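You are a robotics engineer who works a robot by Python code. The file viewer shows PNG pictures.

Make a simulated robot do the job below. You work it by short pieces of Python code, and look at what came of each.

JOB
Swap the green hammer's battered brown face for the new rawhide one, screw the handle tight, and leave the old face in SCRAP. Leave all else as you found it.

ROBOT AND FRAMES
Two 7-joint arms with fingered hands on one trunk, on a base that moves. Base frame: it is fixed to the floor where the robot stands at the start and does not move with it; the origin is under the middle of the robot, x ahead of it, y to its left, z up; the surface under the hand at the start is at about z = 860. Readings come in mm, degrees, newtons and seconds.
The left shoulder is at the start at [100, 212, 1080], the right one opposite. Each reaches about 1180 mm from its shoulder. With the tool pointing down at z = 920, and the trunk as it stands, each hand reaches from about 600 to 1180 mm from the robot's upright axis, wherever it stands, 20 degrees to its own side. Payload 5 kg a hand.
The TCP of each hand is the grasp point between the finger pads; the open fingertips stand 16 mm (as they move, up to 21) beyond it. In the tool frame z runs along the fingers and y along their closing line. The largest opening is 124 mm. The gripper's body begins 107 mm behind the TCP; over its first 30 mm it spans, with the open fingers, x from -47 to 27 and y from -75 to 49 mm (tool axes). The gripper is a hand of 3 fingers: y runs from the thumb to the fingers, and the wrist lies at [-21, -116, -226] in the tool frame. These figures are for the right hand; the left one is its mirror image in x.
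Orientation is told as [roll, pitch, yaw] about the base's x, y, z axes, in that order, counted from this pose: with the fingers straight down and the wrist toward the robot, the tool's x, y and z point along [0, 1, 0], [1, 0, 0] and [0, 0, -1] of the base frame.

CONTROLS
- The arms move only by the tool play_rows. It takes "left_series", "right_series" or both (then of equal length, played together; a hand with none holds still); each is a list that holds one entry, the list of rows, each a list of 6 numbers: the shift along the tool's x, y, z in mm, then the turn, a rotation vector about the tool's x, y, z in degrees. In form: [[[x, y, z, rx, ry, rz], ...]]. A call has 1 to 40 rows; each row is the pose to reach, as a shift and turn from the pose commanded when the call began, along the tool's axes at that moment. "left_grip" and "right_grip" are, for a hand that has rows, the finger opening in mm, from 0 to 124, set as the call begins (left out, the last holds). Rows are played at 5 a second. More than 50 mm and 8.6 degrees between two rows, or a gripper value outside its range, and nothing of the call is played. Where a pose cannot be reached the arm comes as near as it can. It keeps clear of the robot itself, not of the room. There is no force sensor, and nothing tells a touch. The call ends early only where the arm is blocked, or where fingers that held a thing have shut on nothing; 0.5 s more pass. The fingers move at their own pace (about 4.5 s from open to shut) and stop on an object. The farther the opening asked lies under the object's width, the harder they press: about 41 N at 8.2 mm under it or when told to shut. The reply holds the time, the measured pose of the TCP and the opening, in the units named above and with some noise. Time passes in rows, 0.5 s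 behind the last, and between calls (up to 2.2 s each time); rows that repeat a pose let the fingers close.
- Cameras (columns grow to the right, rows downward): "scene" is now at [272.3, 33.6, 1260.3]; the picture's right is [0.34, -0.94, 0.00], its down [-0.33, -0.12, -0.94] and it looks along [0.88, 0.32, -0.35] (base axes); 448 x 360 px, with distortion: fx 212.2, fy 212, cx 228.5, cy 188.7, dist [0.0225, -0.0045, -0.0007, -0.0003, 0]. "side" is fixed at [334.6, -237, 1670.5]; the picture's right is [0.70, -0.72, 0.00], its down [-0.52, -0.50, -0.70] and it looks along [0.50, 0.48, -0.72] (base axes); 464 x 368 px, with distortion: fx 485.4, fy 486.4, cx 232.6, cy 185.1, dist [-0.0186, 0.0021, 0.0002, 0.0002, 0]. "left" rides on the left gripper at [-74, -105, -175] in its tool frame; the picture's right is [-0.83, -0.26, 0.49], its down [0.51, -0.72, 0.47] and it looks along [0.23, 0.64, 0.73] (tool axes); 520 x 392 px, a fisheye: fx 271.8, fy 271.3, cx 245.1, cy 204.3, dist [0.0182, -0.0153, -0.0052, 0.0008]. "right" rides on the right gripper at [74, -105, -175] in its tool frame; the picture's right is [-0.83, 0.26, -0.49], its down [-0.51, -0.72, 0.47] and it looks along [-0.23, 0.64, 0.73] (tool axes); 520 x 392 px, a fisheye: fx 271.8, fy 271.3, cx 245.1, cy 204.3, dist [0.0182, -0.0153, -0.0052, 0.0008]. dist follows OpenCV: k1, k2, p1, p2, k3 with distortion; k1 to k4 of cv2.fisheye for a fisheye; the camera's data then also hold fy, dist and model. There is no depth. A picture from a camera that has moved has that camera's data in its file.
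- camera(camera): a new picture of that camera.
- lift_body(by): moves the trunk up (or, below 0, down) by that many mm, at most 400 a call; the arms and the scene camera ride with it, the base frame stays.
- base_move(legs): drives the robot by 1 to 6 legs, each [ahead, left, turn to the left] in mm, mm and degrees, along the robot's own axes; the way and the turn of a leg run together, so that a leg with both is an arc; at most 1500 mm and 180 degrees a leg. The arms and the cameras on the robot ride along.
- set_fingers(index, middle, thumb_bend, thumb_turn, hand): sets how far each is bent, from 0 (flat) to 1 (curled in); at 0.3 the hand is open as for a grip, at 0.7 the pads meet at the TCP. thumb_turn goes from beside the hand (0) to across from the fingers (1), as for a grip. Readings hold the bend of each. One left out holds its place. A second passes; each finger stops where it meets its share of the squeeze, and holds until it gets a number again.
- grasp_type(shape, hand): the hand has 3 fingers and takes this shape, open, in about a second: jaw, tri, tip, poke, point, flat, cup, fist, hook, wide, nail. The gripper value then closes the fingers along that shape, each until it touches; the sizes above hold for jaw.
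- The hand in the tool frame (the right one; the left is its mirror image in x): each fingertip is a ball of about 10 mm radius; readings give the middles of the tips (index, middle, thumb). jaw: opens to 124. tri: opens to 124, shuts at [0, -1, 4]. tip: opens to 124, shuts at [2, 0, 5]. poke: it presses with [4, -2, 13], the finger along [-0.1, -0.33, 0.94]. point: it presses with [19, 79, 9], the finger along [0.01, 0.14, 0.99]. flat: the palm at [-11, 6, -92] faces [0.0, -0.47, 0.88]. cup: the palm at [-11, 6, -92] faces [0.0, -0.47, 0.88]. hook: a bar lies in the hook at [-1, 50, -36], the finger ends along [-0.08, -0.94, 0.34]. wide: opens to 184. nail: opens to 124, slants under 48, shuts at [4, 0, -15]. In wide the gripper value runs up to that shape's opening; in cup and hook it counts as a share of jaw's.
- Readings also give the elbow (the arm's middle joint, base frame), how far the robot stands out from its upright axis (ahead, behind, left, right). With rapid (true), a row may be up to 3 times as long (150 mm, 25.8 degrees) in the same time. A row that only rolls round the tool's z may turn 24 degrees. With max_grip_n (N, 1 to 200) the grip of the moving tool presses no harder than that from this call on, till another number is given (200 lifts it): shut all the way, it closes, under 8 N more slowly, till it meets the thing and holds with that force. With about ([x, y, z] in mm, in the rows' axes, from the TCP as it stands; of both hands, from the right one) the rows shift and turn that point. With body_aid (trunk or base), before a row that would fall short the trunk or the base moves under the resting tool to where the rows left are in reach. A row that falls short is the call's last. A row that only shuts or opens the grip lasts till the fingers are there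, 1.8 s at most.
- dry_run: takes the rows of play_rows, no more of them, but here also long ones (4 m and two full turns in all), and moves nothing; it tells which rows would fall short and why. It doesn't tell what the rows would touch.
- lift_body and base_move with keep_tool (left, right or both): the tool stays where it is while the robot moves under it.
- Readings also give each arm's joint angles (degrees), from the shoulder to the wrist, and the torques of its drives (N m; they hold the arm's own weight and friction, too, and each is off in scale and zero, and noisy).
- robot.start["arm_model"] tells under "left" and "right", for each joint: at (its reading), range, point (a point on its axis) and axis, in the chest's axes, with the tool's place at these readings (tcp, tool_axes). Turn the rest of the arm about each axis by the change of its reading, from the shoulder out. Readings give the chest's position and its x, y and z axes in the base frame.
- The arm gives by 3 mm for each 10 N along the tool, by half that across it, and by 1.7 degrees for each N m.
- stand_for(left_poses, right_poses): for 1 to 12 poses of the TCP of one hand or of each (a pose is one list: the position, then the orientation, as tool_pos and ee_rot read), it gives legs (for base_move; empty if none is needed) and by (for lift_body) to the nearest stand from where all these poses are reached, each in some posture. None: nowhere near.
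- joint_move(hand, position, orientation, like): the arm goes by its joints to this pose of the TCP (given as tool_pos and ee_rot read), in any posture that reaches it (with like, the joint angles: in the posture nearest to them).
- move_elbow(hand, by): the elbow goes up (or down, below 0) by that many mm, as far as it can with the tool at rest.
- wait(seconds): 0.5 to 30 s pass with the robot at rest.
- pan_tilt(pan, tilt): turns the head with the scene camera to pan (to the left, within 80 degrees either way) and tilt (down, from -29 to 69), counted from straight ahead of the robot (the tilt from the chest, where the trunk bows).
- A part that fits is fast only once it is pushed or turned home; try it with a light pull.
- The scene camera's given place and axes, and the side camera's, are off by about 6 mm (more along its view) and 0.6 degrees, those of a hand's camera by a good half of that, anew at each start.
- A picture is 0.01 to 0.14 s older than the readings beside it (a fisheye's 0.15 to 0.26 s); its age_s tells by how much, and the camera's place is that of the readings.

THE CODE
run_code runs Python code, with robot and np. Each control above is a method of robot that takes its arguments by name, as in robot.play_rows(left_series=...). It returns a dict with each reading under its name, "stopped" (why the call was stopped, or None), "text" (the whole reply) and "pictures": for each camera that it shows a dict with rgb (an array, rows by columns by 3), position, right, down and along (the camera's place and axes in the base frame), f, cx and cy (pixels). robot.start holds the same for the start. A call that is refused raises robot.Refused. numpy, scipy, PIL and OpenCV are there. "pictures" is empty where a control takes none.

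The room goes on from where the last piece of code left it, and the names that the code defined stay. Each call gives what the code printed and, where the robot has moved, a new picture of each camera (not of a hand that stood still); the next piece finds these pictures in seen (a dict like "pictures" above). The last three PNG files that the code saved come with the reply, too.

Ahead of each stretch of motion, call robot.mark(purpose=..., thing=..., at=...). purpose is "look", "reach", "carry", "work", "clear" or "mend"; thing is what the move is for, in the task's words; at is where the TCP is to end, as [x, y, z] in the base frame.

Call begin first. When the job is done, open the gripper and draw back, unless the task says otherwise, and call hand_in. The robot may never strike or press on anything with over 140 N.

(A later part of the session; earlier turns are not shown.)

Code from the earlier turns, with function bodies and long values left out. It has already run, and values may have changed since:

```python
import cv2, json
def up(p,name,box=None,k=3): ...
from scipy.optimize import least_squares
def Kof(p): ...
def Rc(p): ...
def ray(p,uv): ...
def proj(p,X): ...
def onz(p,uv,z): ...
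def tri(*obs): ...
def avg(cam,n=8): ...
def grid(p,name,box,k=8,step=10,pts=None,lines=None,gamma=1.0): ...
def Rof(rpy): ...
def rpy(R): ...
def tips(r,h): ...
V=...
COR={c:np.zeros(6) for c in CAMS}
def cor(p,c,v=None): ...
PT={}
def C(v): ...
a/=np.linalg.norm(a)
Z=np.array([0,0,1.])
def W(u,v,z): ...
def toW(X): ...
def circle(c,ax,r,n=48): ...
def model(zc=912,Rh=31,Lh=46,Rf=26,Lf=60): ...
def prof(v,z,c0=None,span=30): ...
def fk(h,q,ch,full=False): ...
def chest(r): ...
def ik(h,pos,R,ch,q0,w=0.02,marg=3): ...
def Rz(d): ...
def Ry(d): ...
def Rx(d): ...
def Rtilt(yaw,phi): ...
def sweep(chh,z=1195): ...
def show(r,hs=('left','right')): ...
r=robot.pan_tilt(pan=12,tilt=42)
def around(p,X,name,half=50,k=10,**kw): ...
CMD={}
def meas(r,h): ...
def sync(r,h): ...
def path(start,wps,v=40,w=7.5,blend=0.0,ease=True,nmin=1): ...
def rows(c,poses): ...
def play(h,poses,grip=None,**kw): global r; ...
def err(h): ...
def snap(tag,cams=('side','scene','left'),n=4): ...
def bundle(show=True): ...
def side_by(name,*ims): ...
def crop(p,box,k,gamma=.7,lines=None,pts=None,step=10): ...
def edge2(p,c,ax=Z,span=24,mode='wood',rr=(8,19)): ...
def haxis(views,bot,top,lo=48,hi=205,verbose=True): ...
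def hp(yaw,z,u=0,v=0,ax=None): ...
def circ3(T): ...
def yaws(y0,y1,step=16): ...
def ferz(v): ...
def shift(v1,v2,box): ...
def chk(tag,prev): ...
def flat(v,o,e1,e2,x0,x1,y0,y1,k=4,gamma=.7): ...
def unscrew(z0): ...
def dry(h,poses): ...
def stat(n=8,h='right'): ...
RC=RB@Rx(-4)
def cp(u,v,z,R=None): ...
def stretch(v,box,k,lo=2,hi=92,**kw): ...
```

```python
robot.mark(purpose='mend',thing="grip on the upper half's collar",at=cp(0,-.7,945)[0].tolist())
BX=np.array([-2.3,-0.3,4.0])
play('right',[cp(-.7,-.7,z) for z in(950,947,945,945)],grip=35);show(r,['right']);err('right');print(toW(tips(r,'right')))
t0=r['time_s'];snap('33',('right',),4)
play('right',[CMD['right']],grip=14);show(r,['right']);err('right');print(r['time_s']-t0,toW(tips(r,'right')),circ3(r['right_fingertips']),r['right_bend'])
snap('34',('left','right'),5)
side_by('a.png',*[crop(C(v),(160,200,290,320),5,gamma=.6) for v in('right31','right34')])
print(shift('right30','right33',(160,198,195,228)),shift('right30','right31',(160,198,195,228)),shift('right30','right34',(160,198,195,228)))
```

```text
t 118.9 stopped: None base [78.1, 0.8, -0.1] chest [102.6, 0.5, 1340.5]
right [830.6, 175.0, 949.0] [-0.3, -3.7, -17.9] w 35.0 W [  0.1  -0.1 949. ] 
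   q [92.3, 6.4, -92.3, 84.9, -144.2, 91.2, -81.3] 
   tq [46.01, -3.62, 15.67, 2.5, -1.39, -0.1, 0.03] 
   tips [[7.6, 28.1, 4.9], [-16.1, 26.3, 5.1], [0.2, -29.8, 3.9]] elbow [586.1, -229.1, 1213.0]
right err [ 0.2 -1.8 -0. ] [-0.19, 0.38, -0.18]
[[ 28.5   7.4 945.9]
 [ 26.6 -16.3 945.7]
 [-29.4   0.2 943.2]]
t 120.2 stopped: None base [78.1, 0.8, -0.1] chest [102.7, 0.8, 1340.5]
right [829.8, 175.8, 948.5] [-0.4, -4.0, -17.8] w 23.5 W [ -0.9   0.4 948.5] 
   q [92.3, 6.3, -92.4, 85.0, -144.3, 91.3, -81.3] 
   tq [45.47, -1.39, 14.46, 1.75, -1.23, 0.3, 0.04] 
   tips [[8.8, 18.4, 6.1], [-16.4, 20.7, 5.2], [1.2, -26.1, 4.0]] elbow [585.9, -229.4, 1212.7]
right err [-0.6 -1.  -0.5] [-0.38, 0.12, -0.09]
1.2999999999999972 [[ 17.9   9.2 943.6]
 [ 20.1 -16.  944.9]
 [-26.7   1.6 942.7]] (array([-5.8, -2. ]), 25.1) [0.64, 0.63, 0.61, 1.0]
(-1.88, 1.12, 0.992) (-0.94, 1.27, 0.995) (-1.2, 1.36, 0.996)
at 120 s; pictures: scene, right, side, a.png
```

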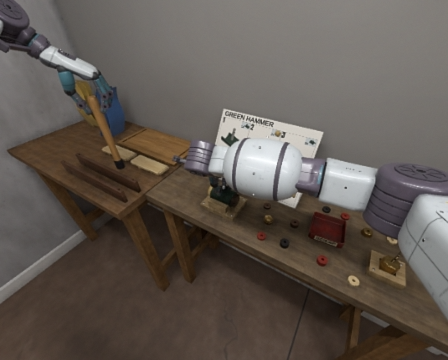

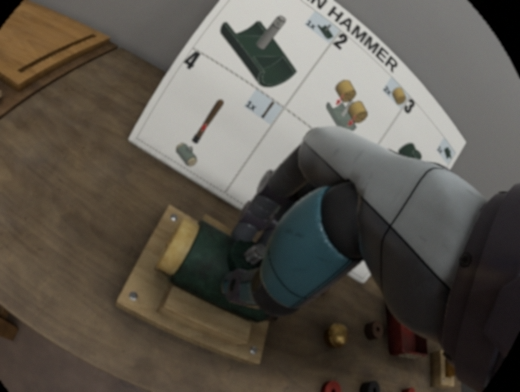

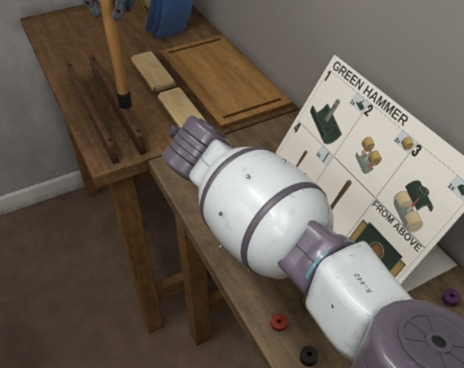

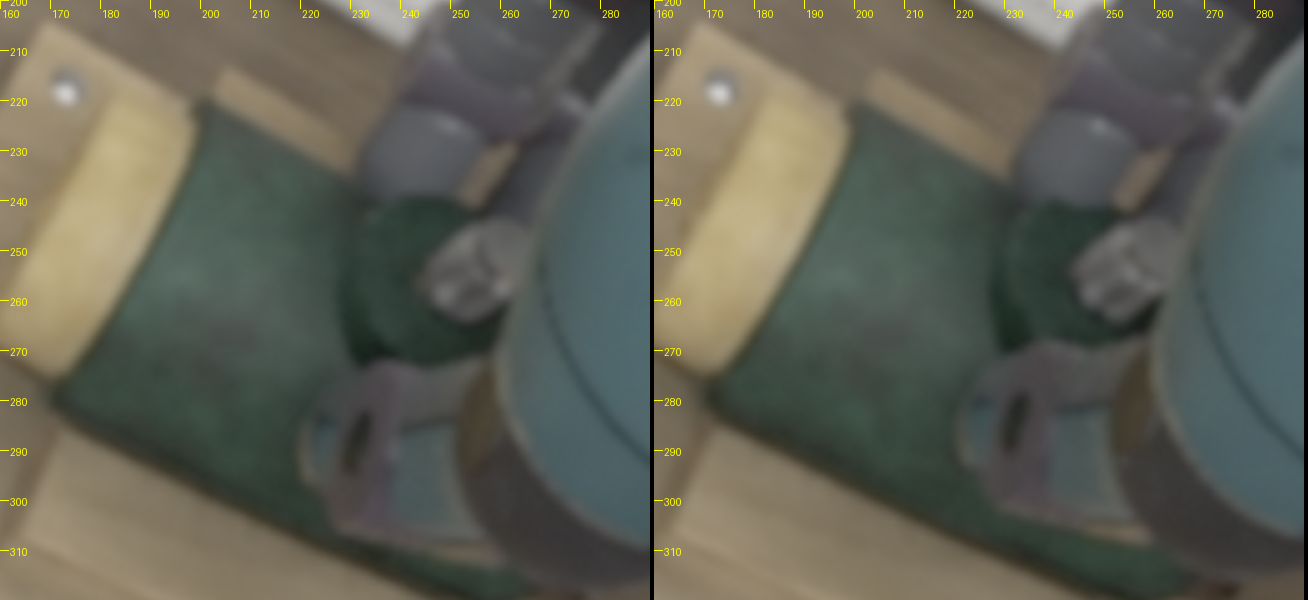

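```python
robot.mark(purpose='carry',thing="upper half of the hammer's head",at=cp(-15,145,895)[0].tolist())
play('right',[cp(-.7,-.7,945+d) for d in(0.3,1.2,3,5)]);show(r,['right']);err('right');print(toW(tips(r,'right')),circ3(r['right_fingertips']))
def capchk(tag,prev):
    snap(tag,('left','right'),6)
    side_by('a.png',*[crop(C('right'+v),(150,195,290,325),5,gamma=.6) for v in(prev,tag)])
    side_by('b.png',*[crop(C('left'+v),(320,95,385,165),10,gamma=.6) for v in(prev,tag)])
    for nm,bx in dict(plate=(160,198,195,228),boss=(222,245,242,268),stud=(243,246,260,264),capend=(172,232,202,272)).items():
        try: print(nm,shift('right'+prev,'right'+tag,bx))
        except Exception: print(nm,None)
capchk('35','34')
```

```text
t 121.6 stopped: None base [78.1, 0.8, -0.1] chest [103.3, 1.0, 1338.2]
right [831.5, 175.6, 952.4] [-0.4, -3.7, -17.8] w 20.6 W [  0.8   0.8 952.4] 
   q [92.5, 6.3, -92.2, 84.9, -143.9, 91.3, -81.4] 
   tq [49.38, -0.58, 17.4, 1.58, -2.04, 1.06, -0.17] 
   tips [[8.9, 17.9, 4.2], [-16.2, 19.3, 4.6], [1.3, -23.0, 2.9]] elbow [583.5, -227.3, 1215.5]
right err [ 1.1 -1.2 -1.6] [-0.29, 0.41, -0.09]
[[ 18.9   9.6 949.3]
 [ 20.3 -15.5 949.2]
 [-22.    2.1 948. ]] (array([-4.7, -0.7]), 23.1)
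plate (-0.03, 1.1, 0.993)
boss (-0.02, -2.15, 0.873)
stud (0.2, 0.88, 0.915)
capend (0.71, 1.71, 0.999)
at 122 s; pictures: scene, side, a.png, b.png
```

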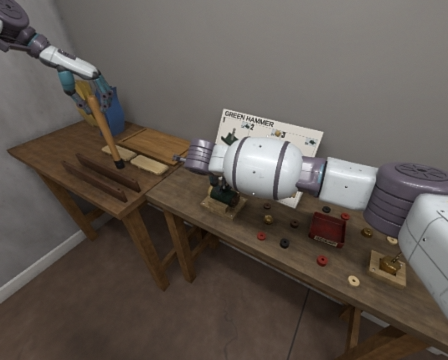

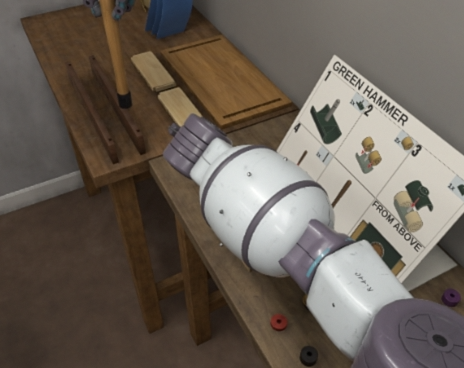

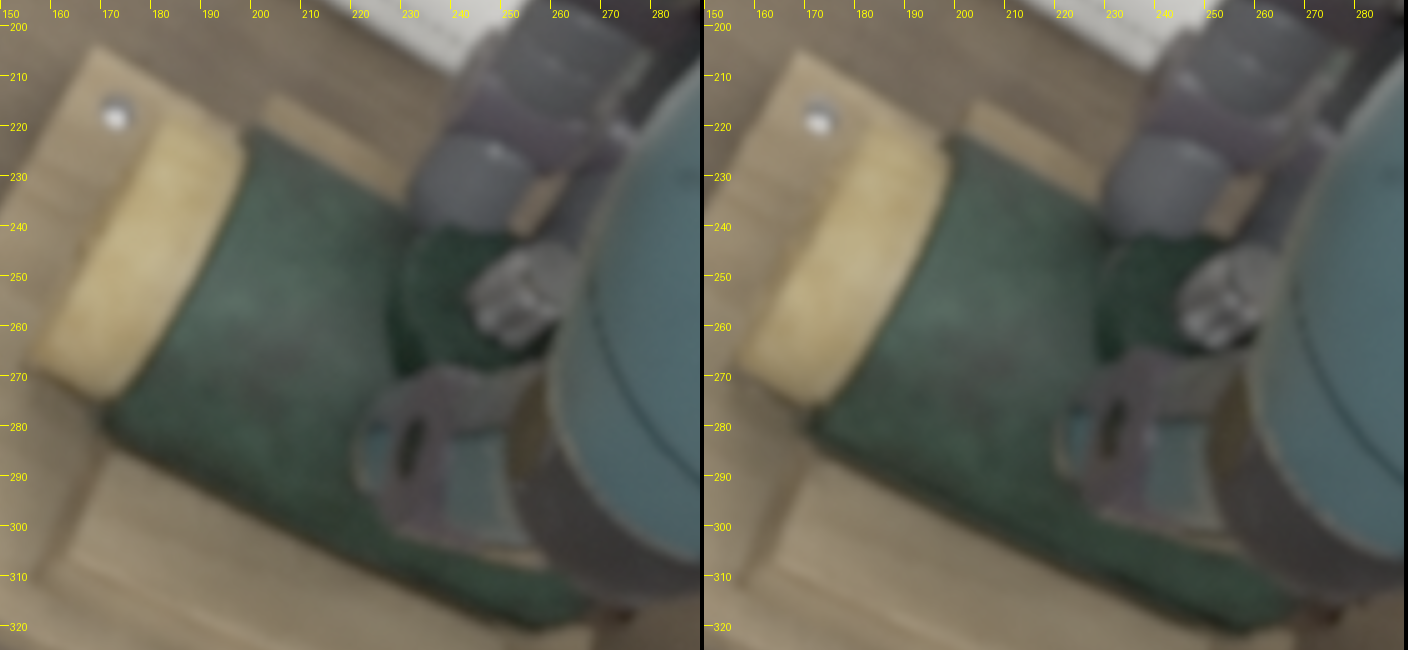

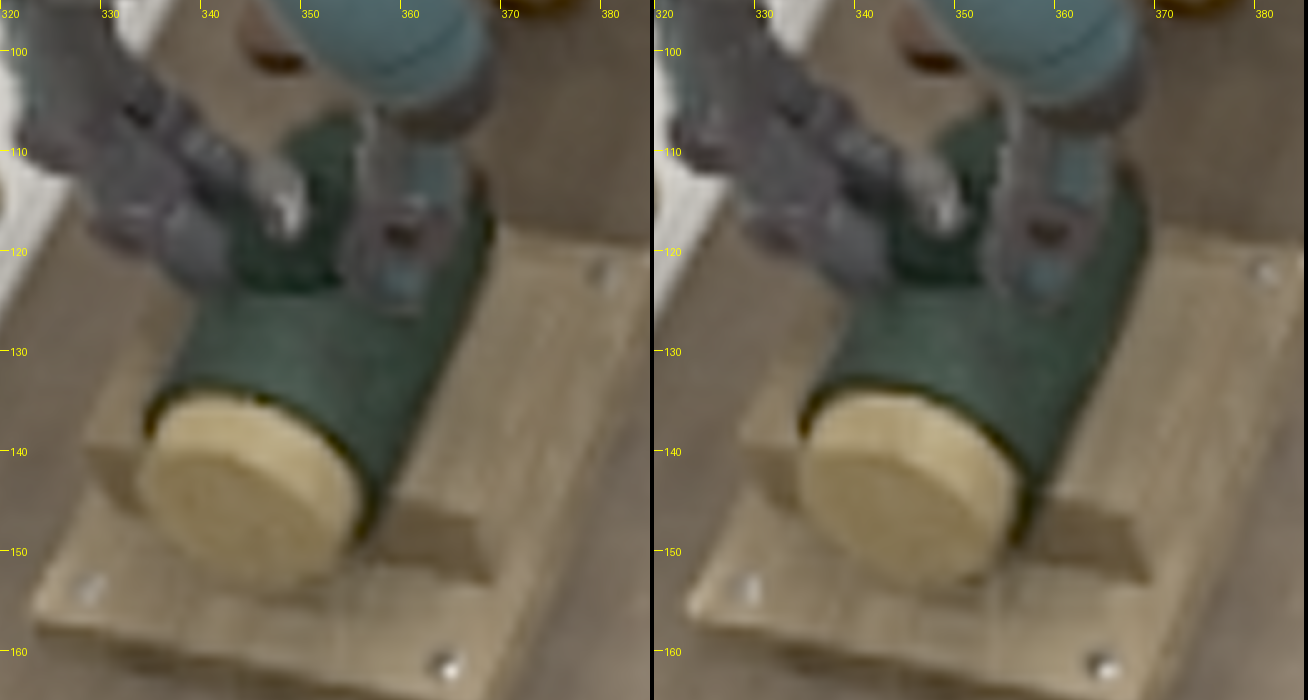

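```python
play('right',[cp(-.7,-.7,945+d) for d in(6.5,8,9)]);show(r,['right']);err('right');print(toW(tips(r,'right')),circ3(r['right_fingertips']),r['right_bend'])
capchk('36','35')
```

```text
t 122.6 stopped: None base [78.1, 0.8, -0.1] chest [103.5, 1.0, 1338.3]
right [831.9, 176.7, 953.7] [-0.3, -3.6, -18.0] w 20.4 W [  0.8   1.9 953.7] 
   q [92.7, 6.4, -92.1, 85.2, -143.7, 91.5, -81.4] 
   tq [51.25, -1.95, 18.24, 1.97, -2.24, 0.8, -0.17] 
   tips [[9.8, 17.7, 4.7], [-16.2, 19.3, 4.6], [1.0, -22.2, 2.9]] elbow [583.4, -232.3, 1216.7]
right err [ 1.5 -0.1 -4.3] [-0.16, 0.47, -0.28]
[[ 18.8  11.6 950.1]
 [ 20.3 -14.4 950.4]
 [-21.1   3.  949.4]] (array([-4.3, -0.1]), 22.7) [0.65, 0.63, 0.62, 1.0]
plate (-1.09, 0.95, 0.982)
boss (0.95, -0.83, 0.947)
stud (0.5, 1.15, 0.939)
capend (1.1, 1.42, 0.996)
at 123 s; pictures: scene, right, side, a.png, b.png
```

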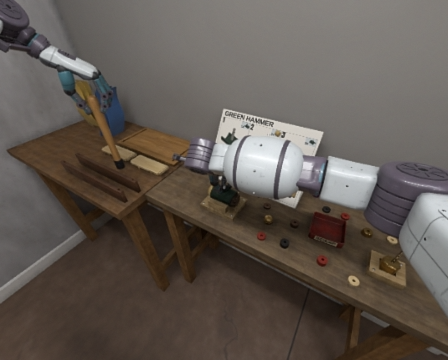

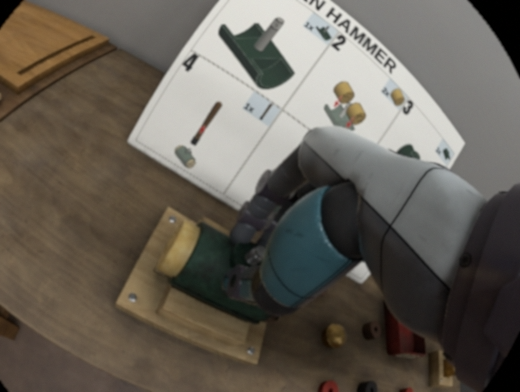

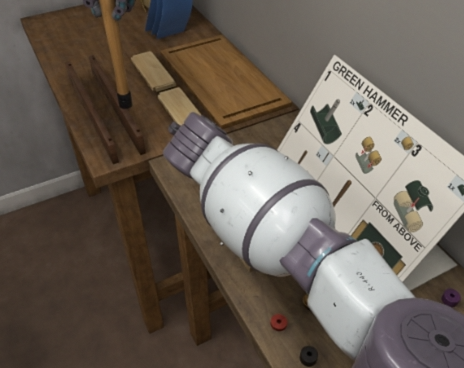

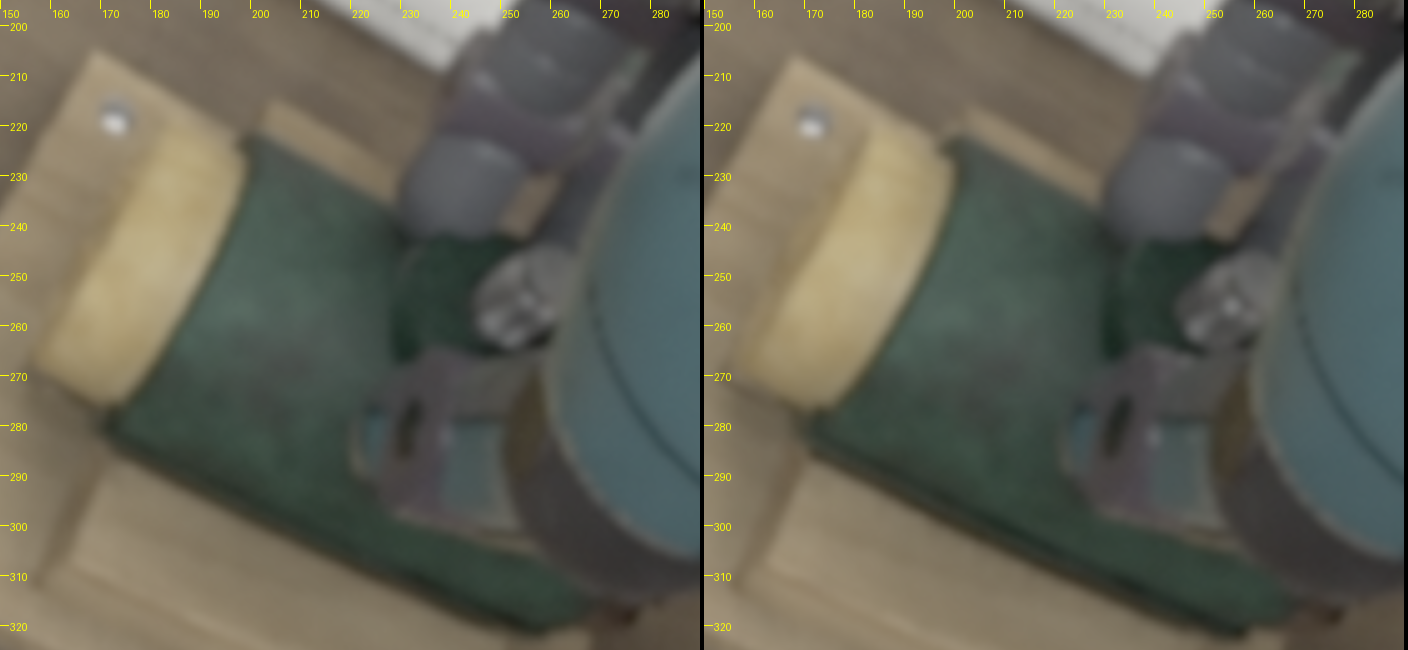

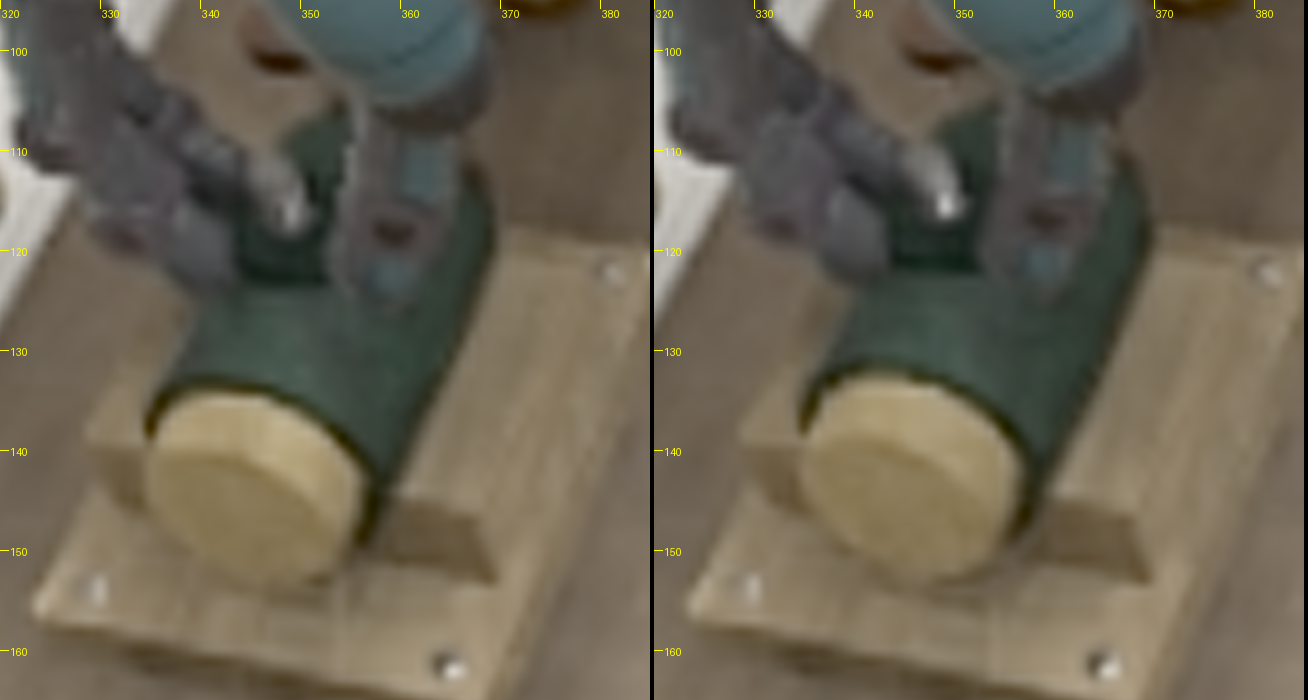

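```python
robot.mark(purpose='work',thing="ease the upper half off the stud",at=cp(-.7,-.7,955)[0].tolist())
play('right',[cp(-.7,-.7,954+t/4,RC@Ry(-t)) for t in(.5,1.2,2,2.8,3.5)]);show(r,['right']);err('right');print(toW(tips(r,'right')),circ3(r['right_fingertips']),r['right_bend'])
capchk('37','36')
```

```text
t 124.1 stopped: None base [78.1, 0.8, -0.1] chest [103.5, 1.3, 1338.3]
right [831.3, 176.7, 954.0] [-3.7, -3.8, -18.0] w 20.4 W [  0.2   1.8 954. ] 
   q [93.4, 4.7, -92.8, 83.1, -142.6, 93.5, -83.1] 
   tq [51.33, -0.73, 17.42, 1.03, -2.49, 1.2, -0.16] 
   tips [[9.5, 17.6, 3.6], [-16.2, 19.3, 4.6], [0.8, -22.9, 3.0]] elbow [588.6, -215.7, 1222.6]
right err [ 0.8 -0.4 -4.7] [-0.13, 0.25, -0.27]
[[ 18.1  10.9 951. ]
 [ 19.7 -14.8 951.7]
 [-22.4   2.5 949.4]] (array([-4.6, -0.6]), 23.0) [0.65, 0.63, 0.61, 1.0]
plate (-2.06, -2.15, 0.983)
boss (-0.17, 0.2, 0.989)
stud (-0.55, 0.81, 0.875)
capend (-0.53, -0.17, 0.997)
at 124 s; pictures: scene, right, side, a.png, b.png
```

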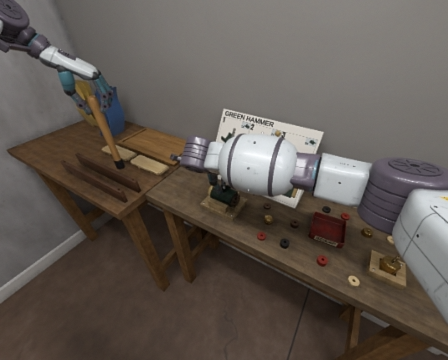

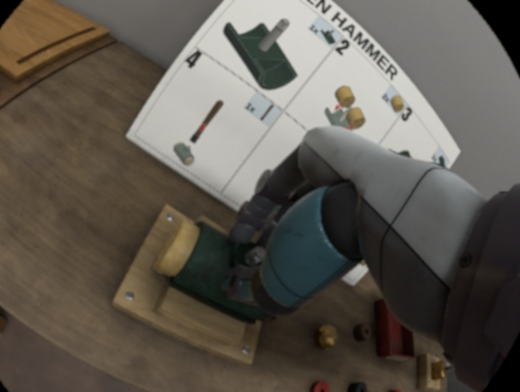

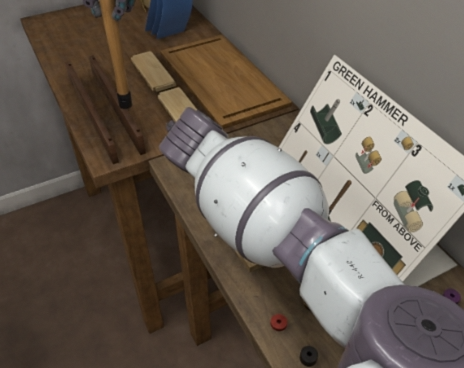

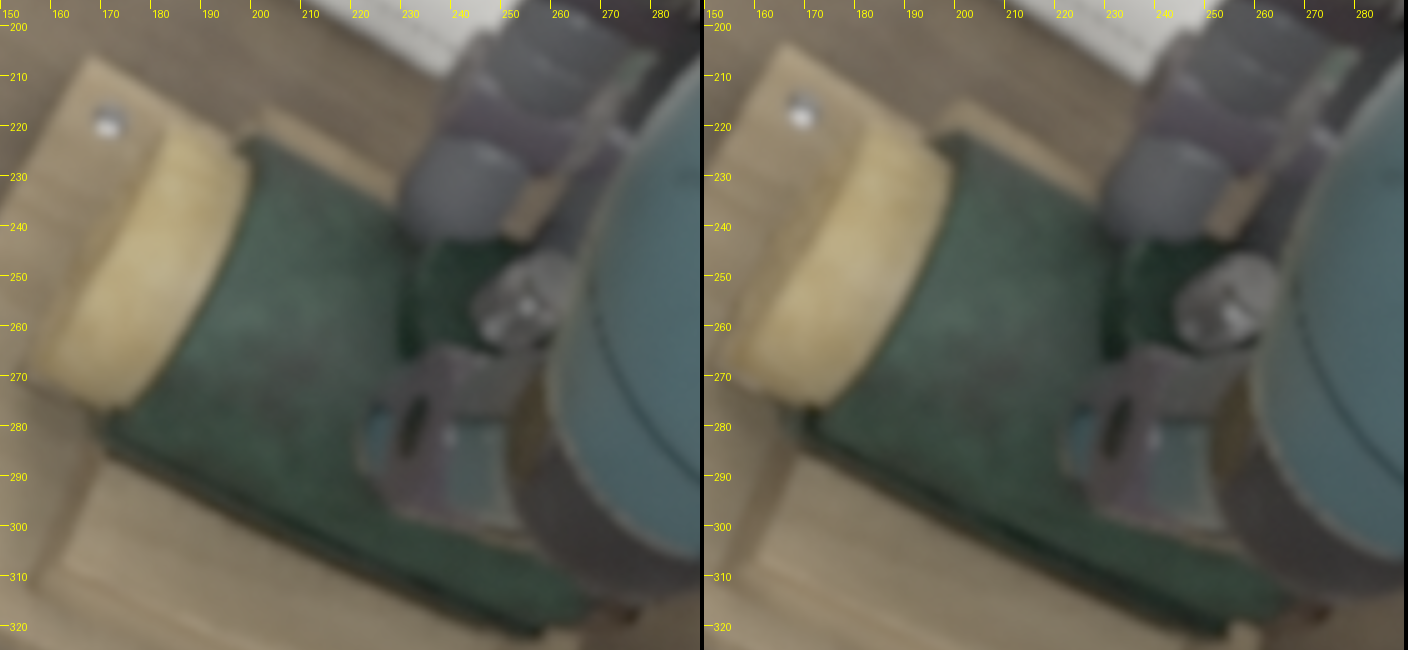

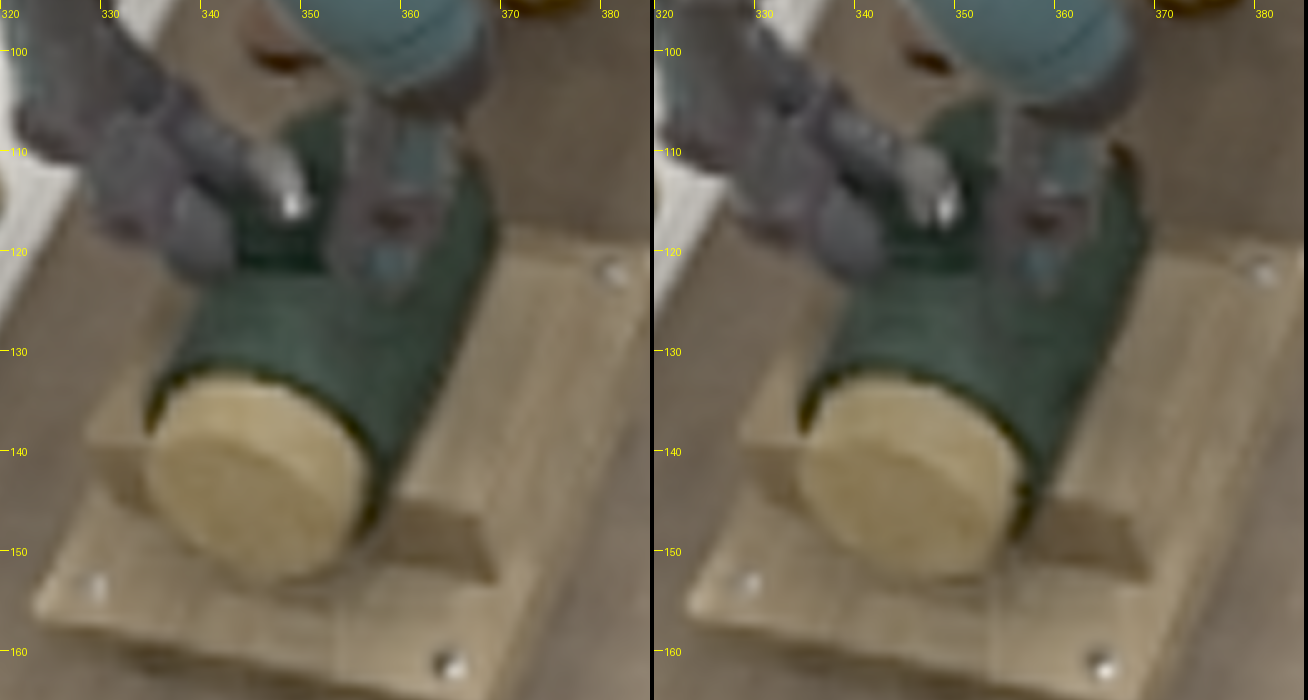

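```python
snap('37',('left','right','scene'),14)
side_by('a.png',*[crop(C(v),(326,104,372,162),10,gamma=.5) for v in('left34','left36','left37')])
side_by('b.png',*[crop(C(v),(203,172,247,216),15,gamma=.5) for v in('scene32','scene37')])
side_by('c.png',stretch('right37',(150,210,290,335),9,1,85))
for nm,bx in dict(plate=(320,156,372,170),plate2=(372,116,390,130),facelow=(336,147,354,157),capedge=(333,129,358,140),stud=(344,109,352,120),boss=(342,118,353,127),lowend=(353,143,361,153)).items():
    out=[]
    for v in('left35','left36','left37'):
        try: out.append(shift('left34',v,bx))
        except Exception: out.append(None)
    print(nm,out)
```

```text
plate [(0.39, -0.1, 0.986), (0.48, -0.13, 0.985), (0.26, -0.19, 0.982)]
plate2 [(0.37, -0.04, 0.967), (0.4, -0.09, 0.965), (0.3, -0.01, 0.9)]
facelow [(0.34, -0.35, 0.928), (0.53, -0.7, 0.838), (0.48, -0.63, 0.845)]
capedge [(0.55, -0.53, 0.988), (0.91, -2.11, 0.987), (0.93, -2.05, 0.984)]
stud [(0.01, -0.25, 0.962), (0.01, -1.26, 0.96), (-0.33, -0.67, 0.911)]
boss [(0.15, -0.44, 0.939), (0.18, -1.52, 0.912), (-0.16, -1.32, 0.895)]
lowend [(0.3, -0.26, 0.987), (0.3, -0.51, 0.97), (0.31, -0.33, 0.979)]
at 124 s; pictures: a.png, b.png, c.png
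```

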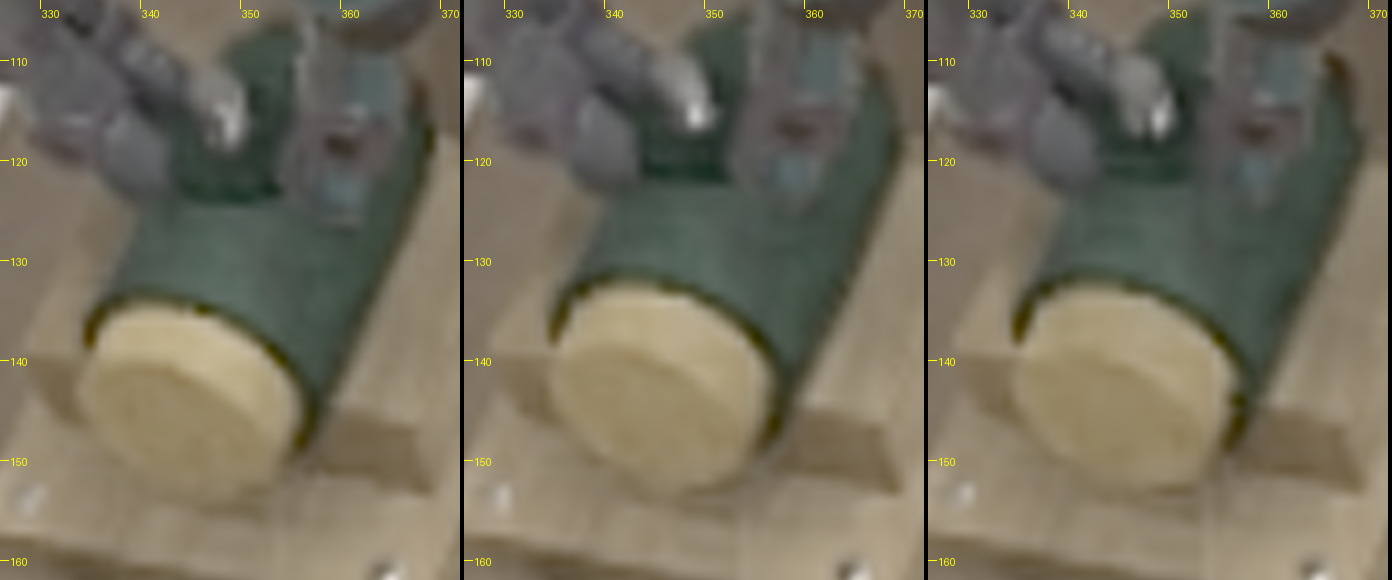

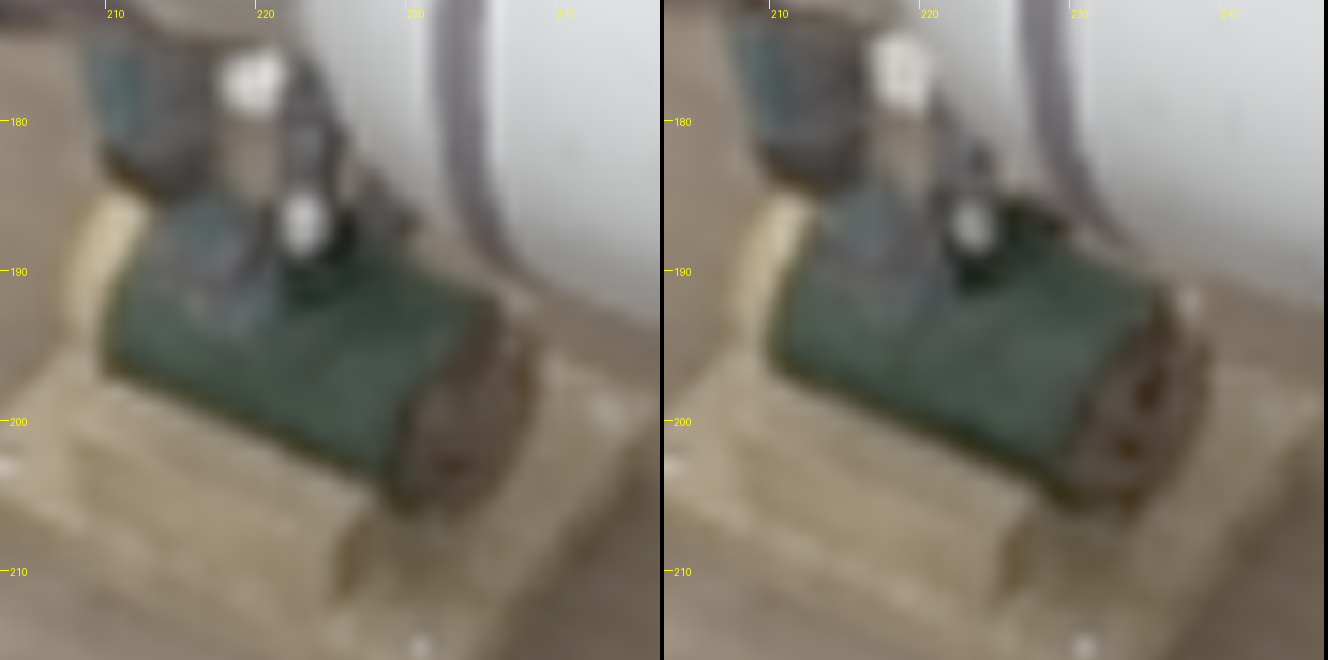

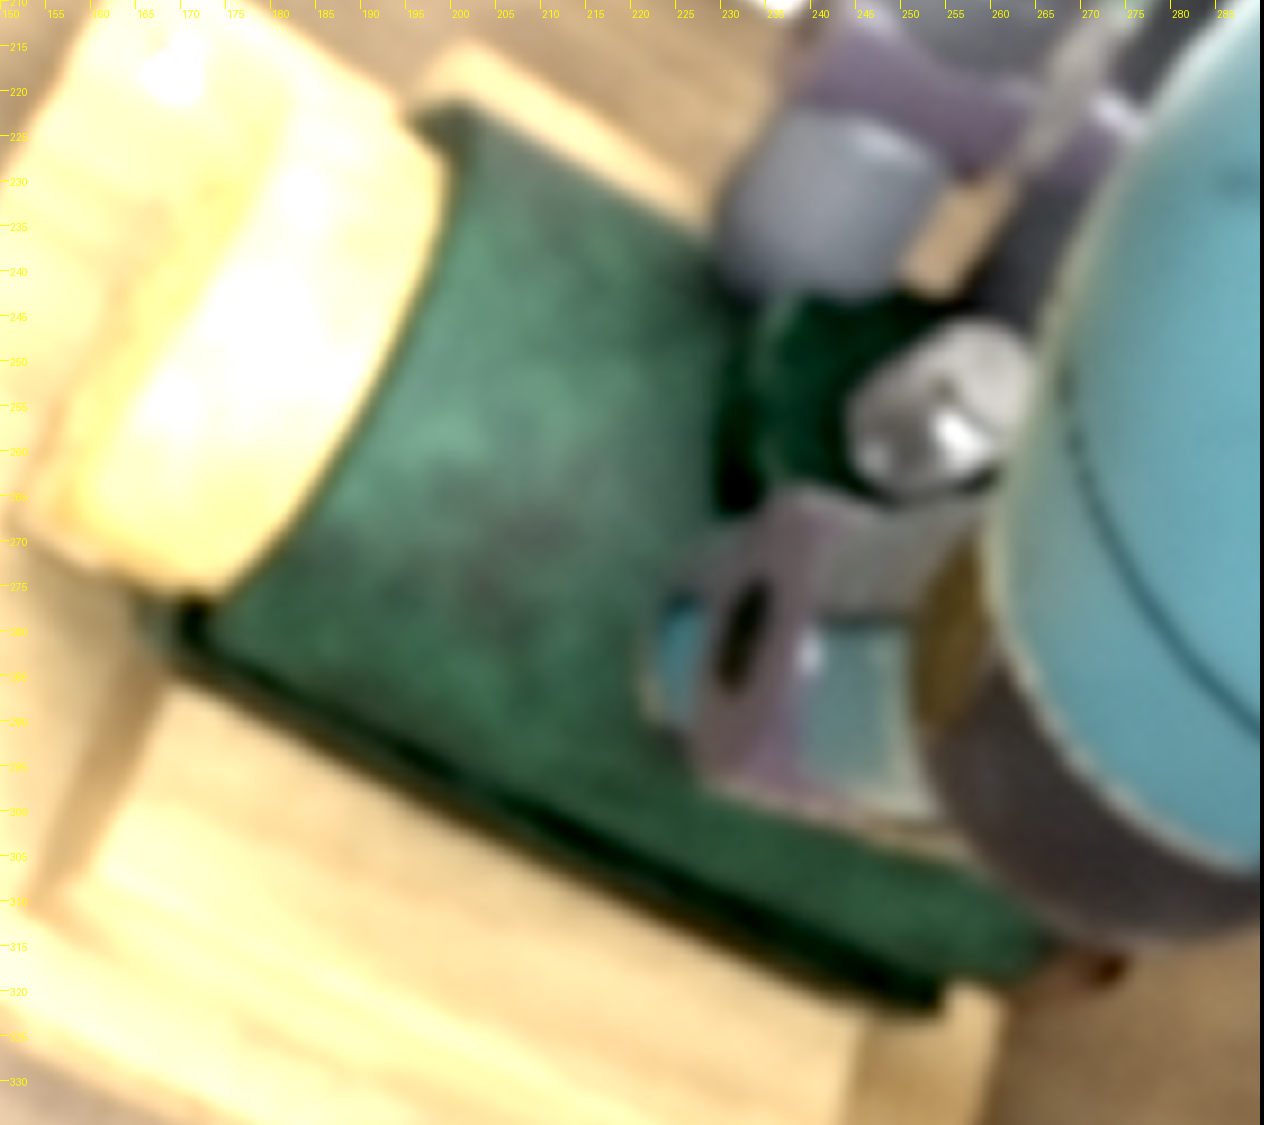

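```python
def blob(p,X,kind,R=7.0):
    X=np.array(X,float);c=X.copy()
    for it in range(4):
        s=np.arange(-R-2,R+2.01,.5);xs,ys=np.meshgrid(s,s);G=c+np.stack([xs,ys,0*xs],-1);u=proj(p,G.reshape(-1,3)).astype(np.float32).reshape(*xs.shape,2)
        if u.min()<0 or u[...,0].max()>p['rgb'].shape[1]-1 or u[...,1].max()>p['rgb'].shape[0]-1: return None
        im=cv2.remap(p['rgbf'],u[...,0].copy(),u[...,1].copy(),cv2.INTER_LINEAR);rr=np.hypot(xs,ys)
        f=im[...,2]/(im[...,0]+1);ring=f[(rr>R)&(rr<R+2)];bg=np.median(ring)
        w=np.clip(f-bg-.05,0,.15)*(rr<R)
        if w.sum()<.5: return None
        c=c+np.array([(w*xs).sum(),(w*ys).sum(),0])/w.sum()
    if not(.4<bg<.72) or np.std(ring)>.07 or np.linalg.norm(c-X)>7: return None
    return proj(p,c)
VE={}
def C(v): return cor(V[v][1],None,COR[V[v][0]]+VE.get(v,0))
def refine(v,extra={},skip=()):
    VE.pop(v,None);p=C(v);ob={}
    for n in('sNL','sNR','sFL','sFR'):
        if n in skip: continue
        u=blob(p,PT[n],'screw')
        if u is not None: ob[n]=u
    ob.update(extra)
    if not ob: print(v,'no marks');return
    X=np.array([PT[n] for n in ob]);U=np.array(list(ob.values()))
    f=lambda e:np.r_[e/np.array([.8,.8,.8,.15,.15,.15]),(proj(cor(V[v][1],None,COR[V[v][0]]+e),X)-U).ravel()/.25]
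    s=least_squares(f,np.zeros(6));VE[v]=s.x;print(v,list(ob),np.round(s.x,2).tolist(),'res',np.round(s.fun[6:]*.25,1))
for v in('right26','right34','right37','left34','left37'): refine(v,skip=['sFR'])
def hmodel(v0=-.7,zc=909.5):
    L=[circle(W(0,v0+s*44,zc),a,29.7) for s in(1,-1)]+[circle(W(0,v0+s*57,zc),a,25) for s in(1,-1)]+[circle(W(0,v0,947.3),Z,16.5),circle(W(0,v0,963),Z,5.5)]
    return L+[[W(-29.7,v0+44,zc),W(-29.7,v0-44,zc)]]
side_by('a.png',*[crop(C(v),(145,200,285,335),5,gamma=.5,lines=hmodel()) for v in('right34','right37')])
side_by('b.png',*[crop(C(v),(326,104,372,162),14,gamma=.5,lines=hmodel()) for v in('left34','left37')])
```

```text
right26 ['sNL', 'sNR', 'sFL'] [-0.1, -0.07, -0.44, 0.03, -0.09, -0.14] res [-0.1  0.1  0.2 -0.1 -0.1 -0. ]
right34 ['sNL', 'sNR', 'sFL'] [-0.46, 0.75, 0.44, -0.03, -0.14, -0.07] res [ 0.2  0.1 -0.1 -0.  -0.2 -0. ]
right37 ['sNL', 'sNR', 'sFL'] [-0.86, -0.17, 0.43, 0.16, -0.22, -0.08] res [ 0.2  0.2 -0.1 -0.2 -0.2 -0.1]
left34 ['sNL', 'sNR', 'sFL'] [0.07, -0.31, 0.06, 0.08, 0.02, -0.08] res [-0.1 -0.1 -0.1 -0.   0.2  0.1]
left37 ['sNL', 'sNR', 'sFL'] [-0.48, -0.16, 0.08, 0.0, -0.17, -0.09] res [-0.1 -0.4  0.2  0.  -0.2  0.4]
at 124 s; pictures: a.png, b.png
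```

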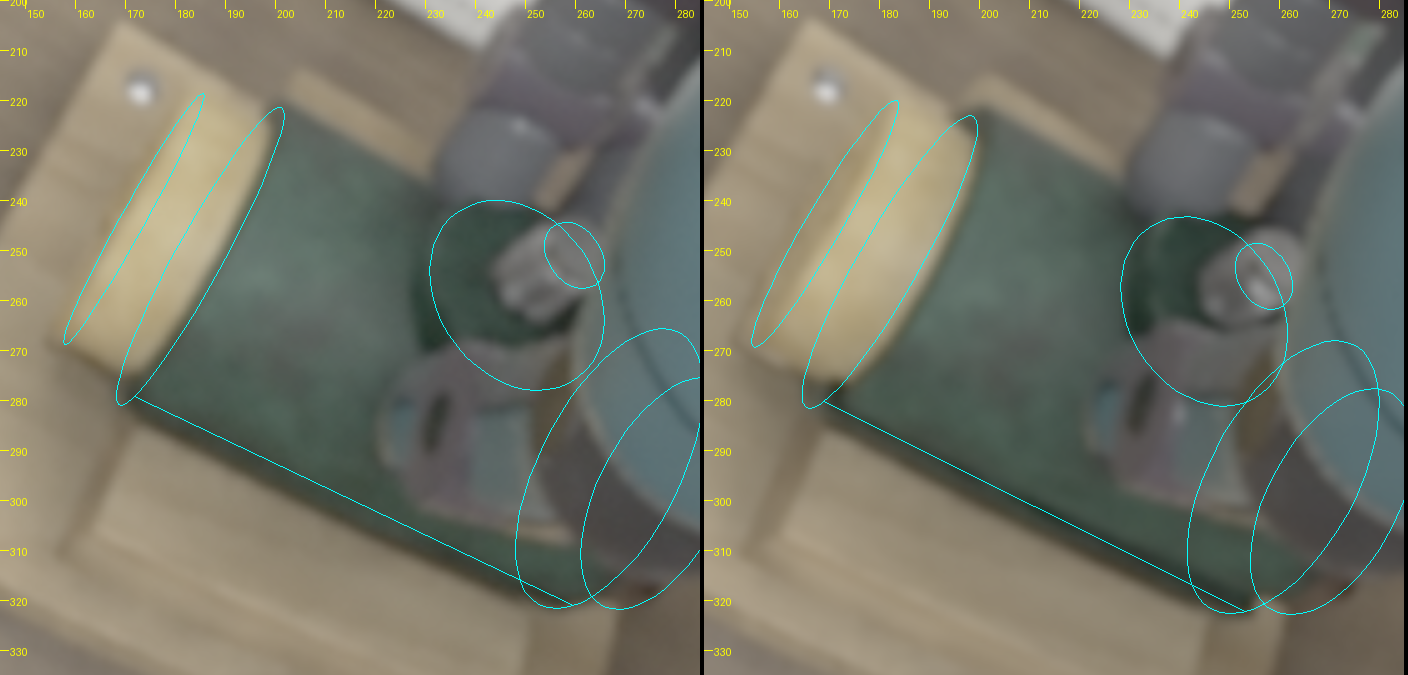

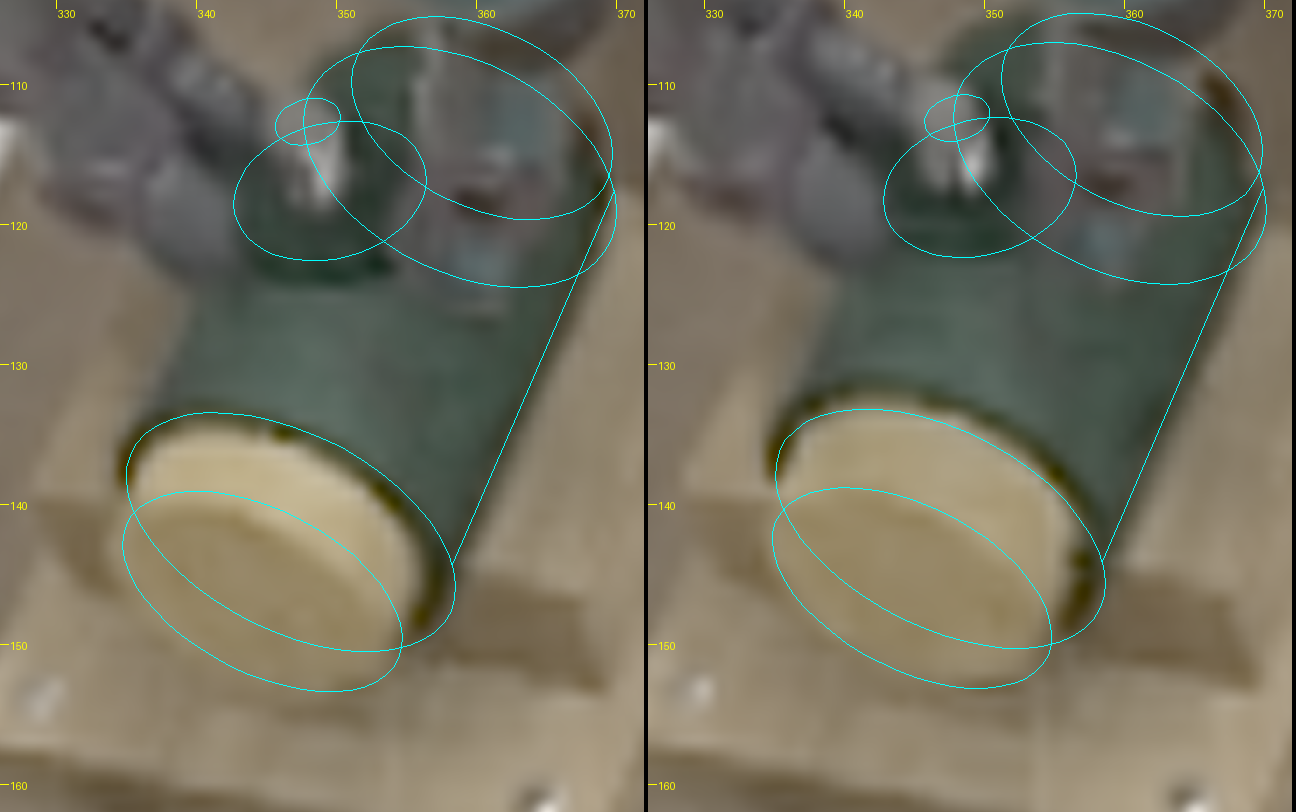

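```python
play('right',[cp(-.7-.5*t,-.7+1.5*t,954.9+2.5*t,RC@Ry(-3.5-2.2*t)) for t in(.2,.45,.7,.9,1)]);show(r,['right']);err('right');print(circ3(r['right_fingertips']),r['right_bend'])
def capchk(tag,prev):
    snap(tag,('left','right'),8)
    for c in('right','left'): refine(c+tag,skip=['sFR'])
    side_by('a.png',*[crop(C('right'+v),(145,200,285,335),5,gamma=.5,lines=hmodel()) for v in(prev,tag)])
    side_by('b.png',*[crop(C('left'+v),(324,98,372,162),13,gamma=.5,lines=hmodel()) for v in(prev,tag)])
capchk('38','37')
```

```text
t 125.5 stopped: None base [78.1, 0.8, -0.1] chest [103.6, 1.0, 1338.3]
right [830.9, 177.4, 956.5] [-5.8, -3.7, -18.0] w 20.3 W [ -0.3   2.3 956.5] 
   q [94.0, 3.5, -93.3, 81.6, -141.7, 94.9, -84.4] 
   tq [51.02, -1.44, 17.12, 2.06, -1.82, 0.99, -0.27] 
   tips [[9.5, 17.6, 3.6], [-16.2, 19.3, 4.6], [0.4, -22.1, 2.9]] elbow [587.9, -201.8, 1228.9]
right err [ 0.4 -1.4 -4.7] [-0.0, 0.32, -0.27]
(array([-4.6, -0.1]), 22.6) [0.65, 0.63, 0.62, 1.0]
right38 ['sNL', 'sNR', 'sFL'] [-0.87, 0.23, 1.28, 0.2, -0.26, -0.22] res [ 0.2  0.3 -0.1 -0.4 -0.3  0.1]
left38 ['sNL', 'sNR', 'sFL'] [-0.43, -0.27, 0.25, 0.04, -0.2, -0.09] res [-0.  -0.2 -0.1  0.1 -0.   0.1]
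at 125 s; pictures: scene, side, a.png, b.png
```

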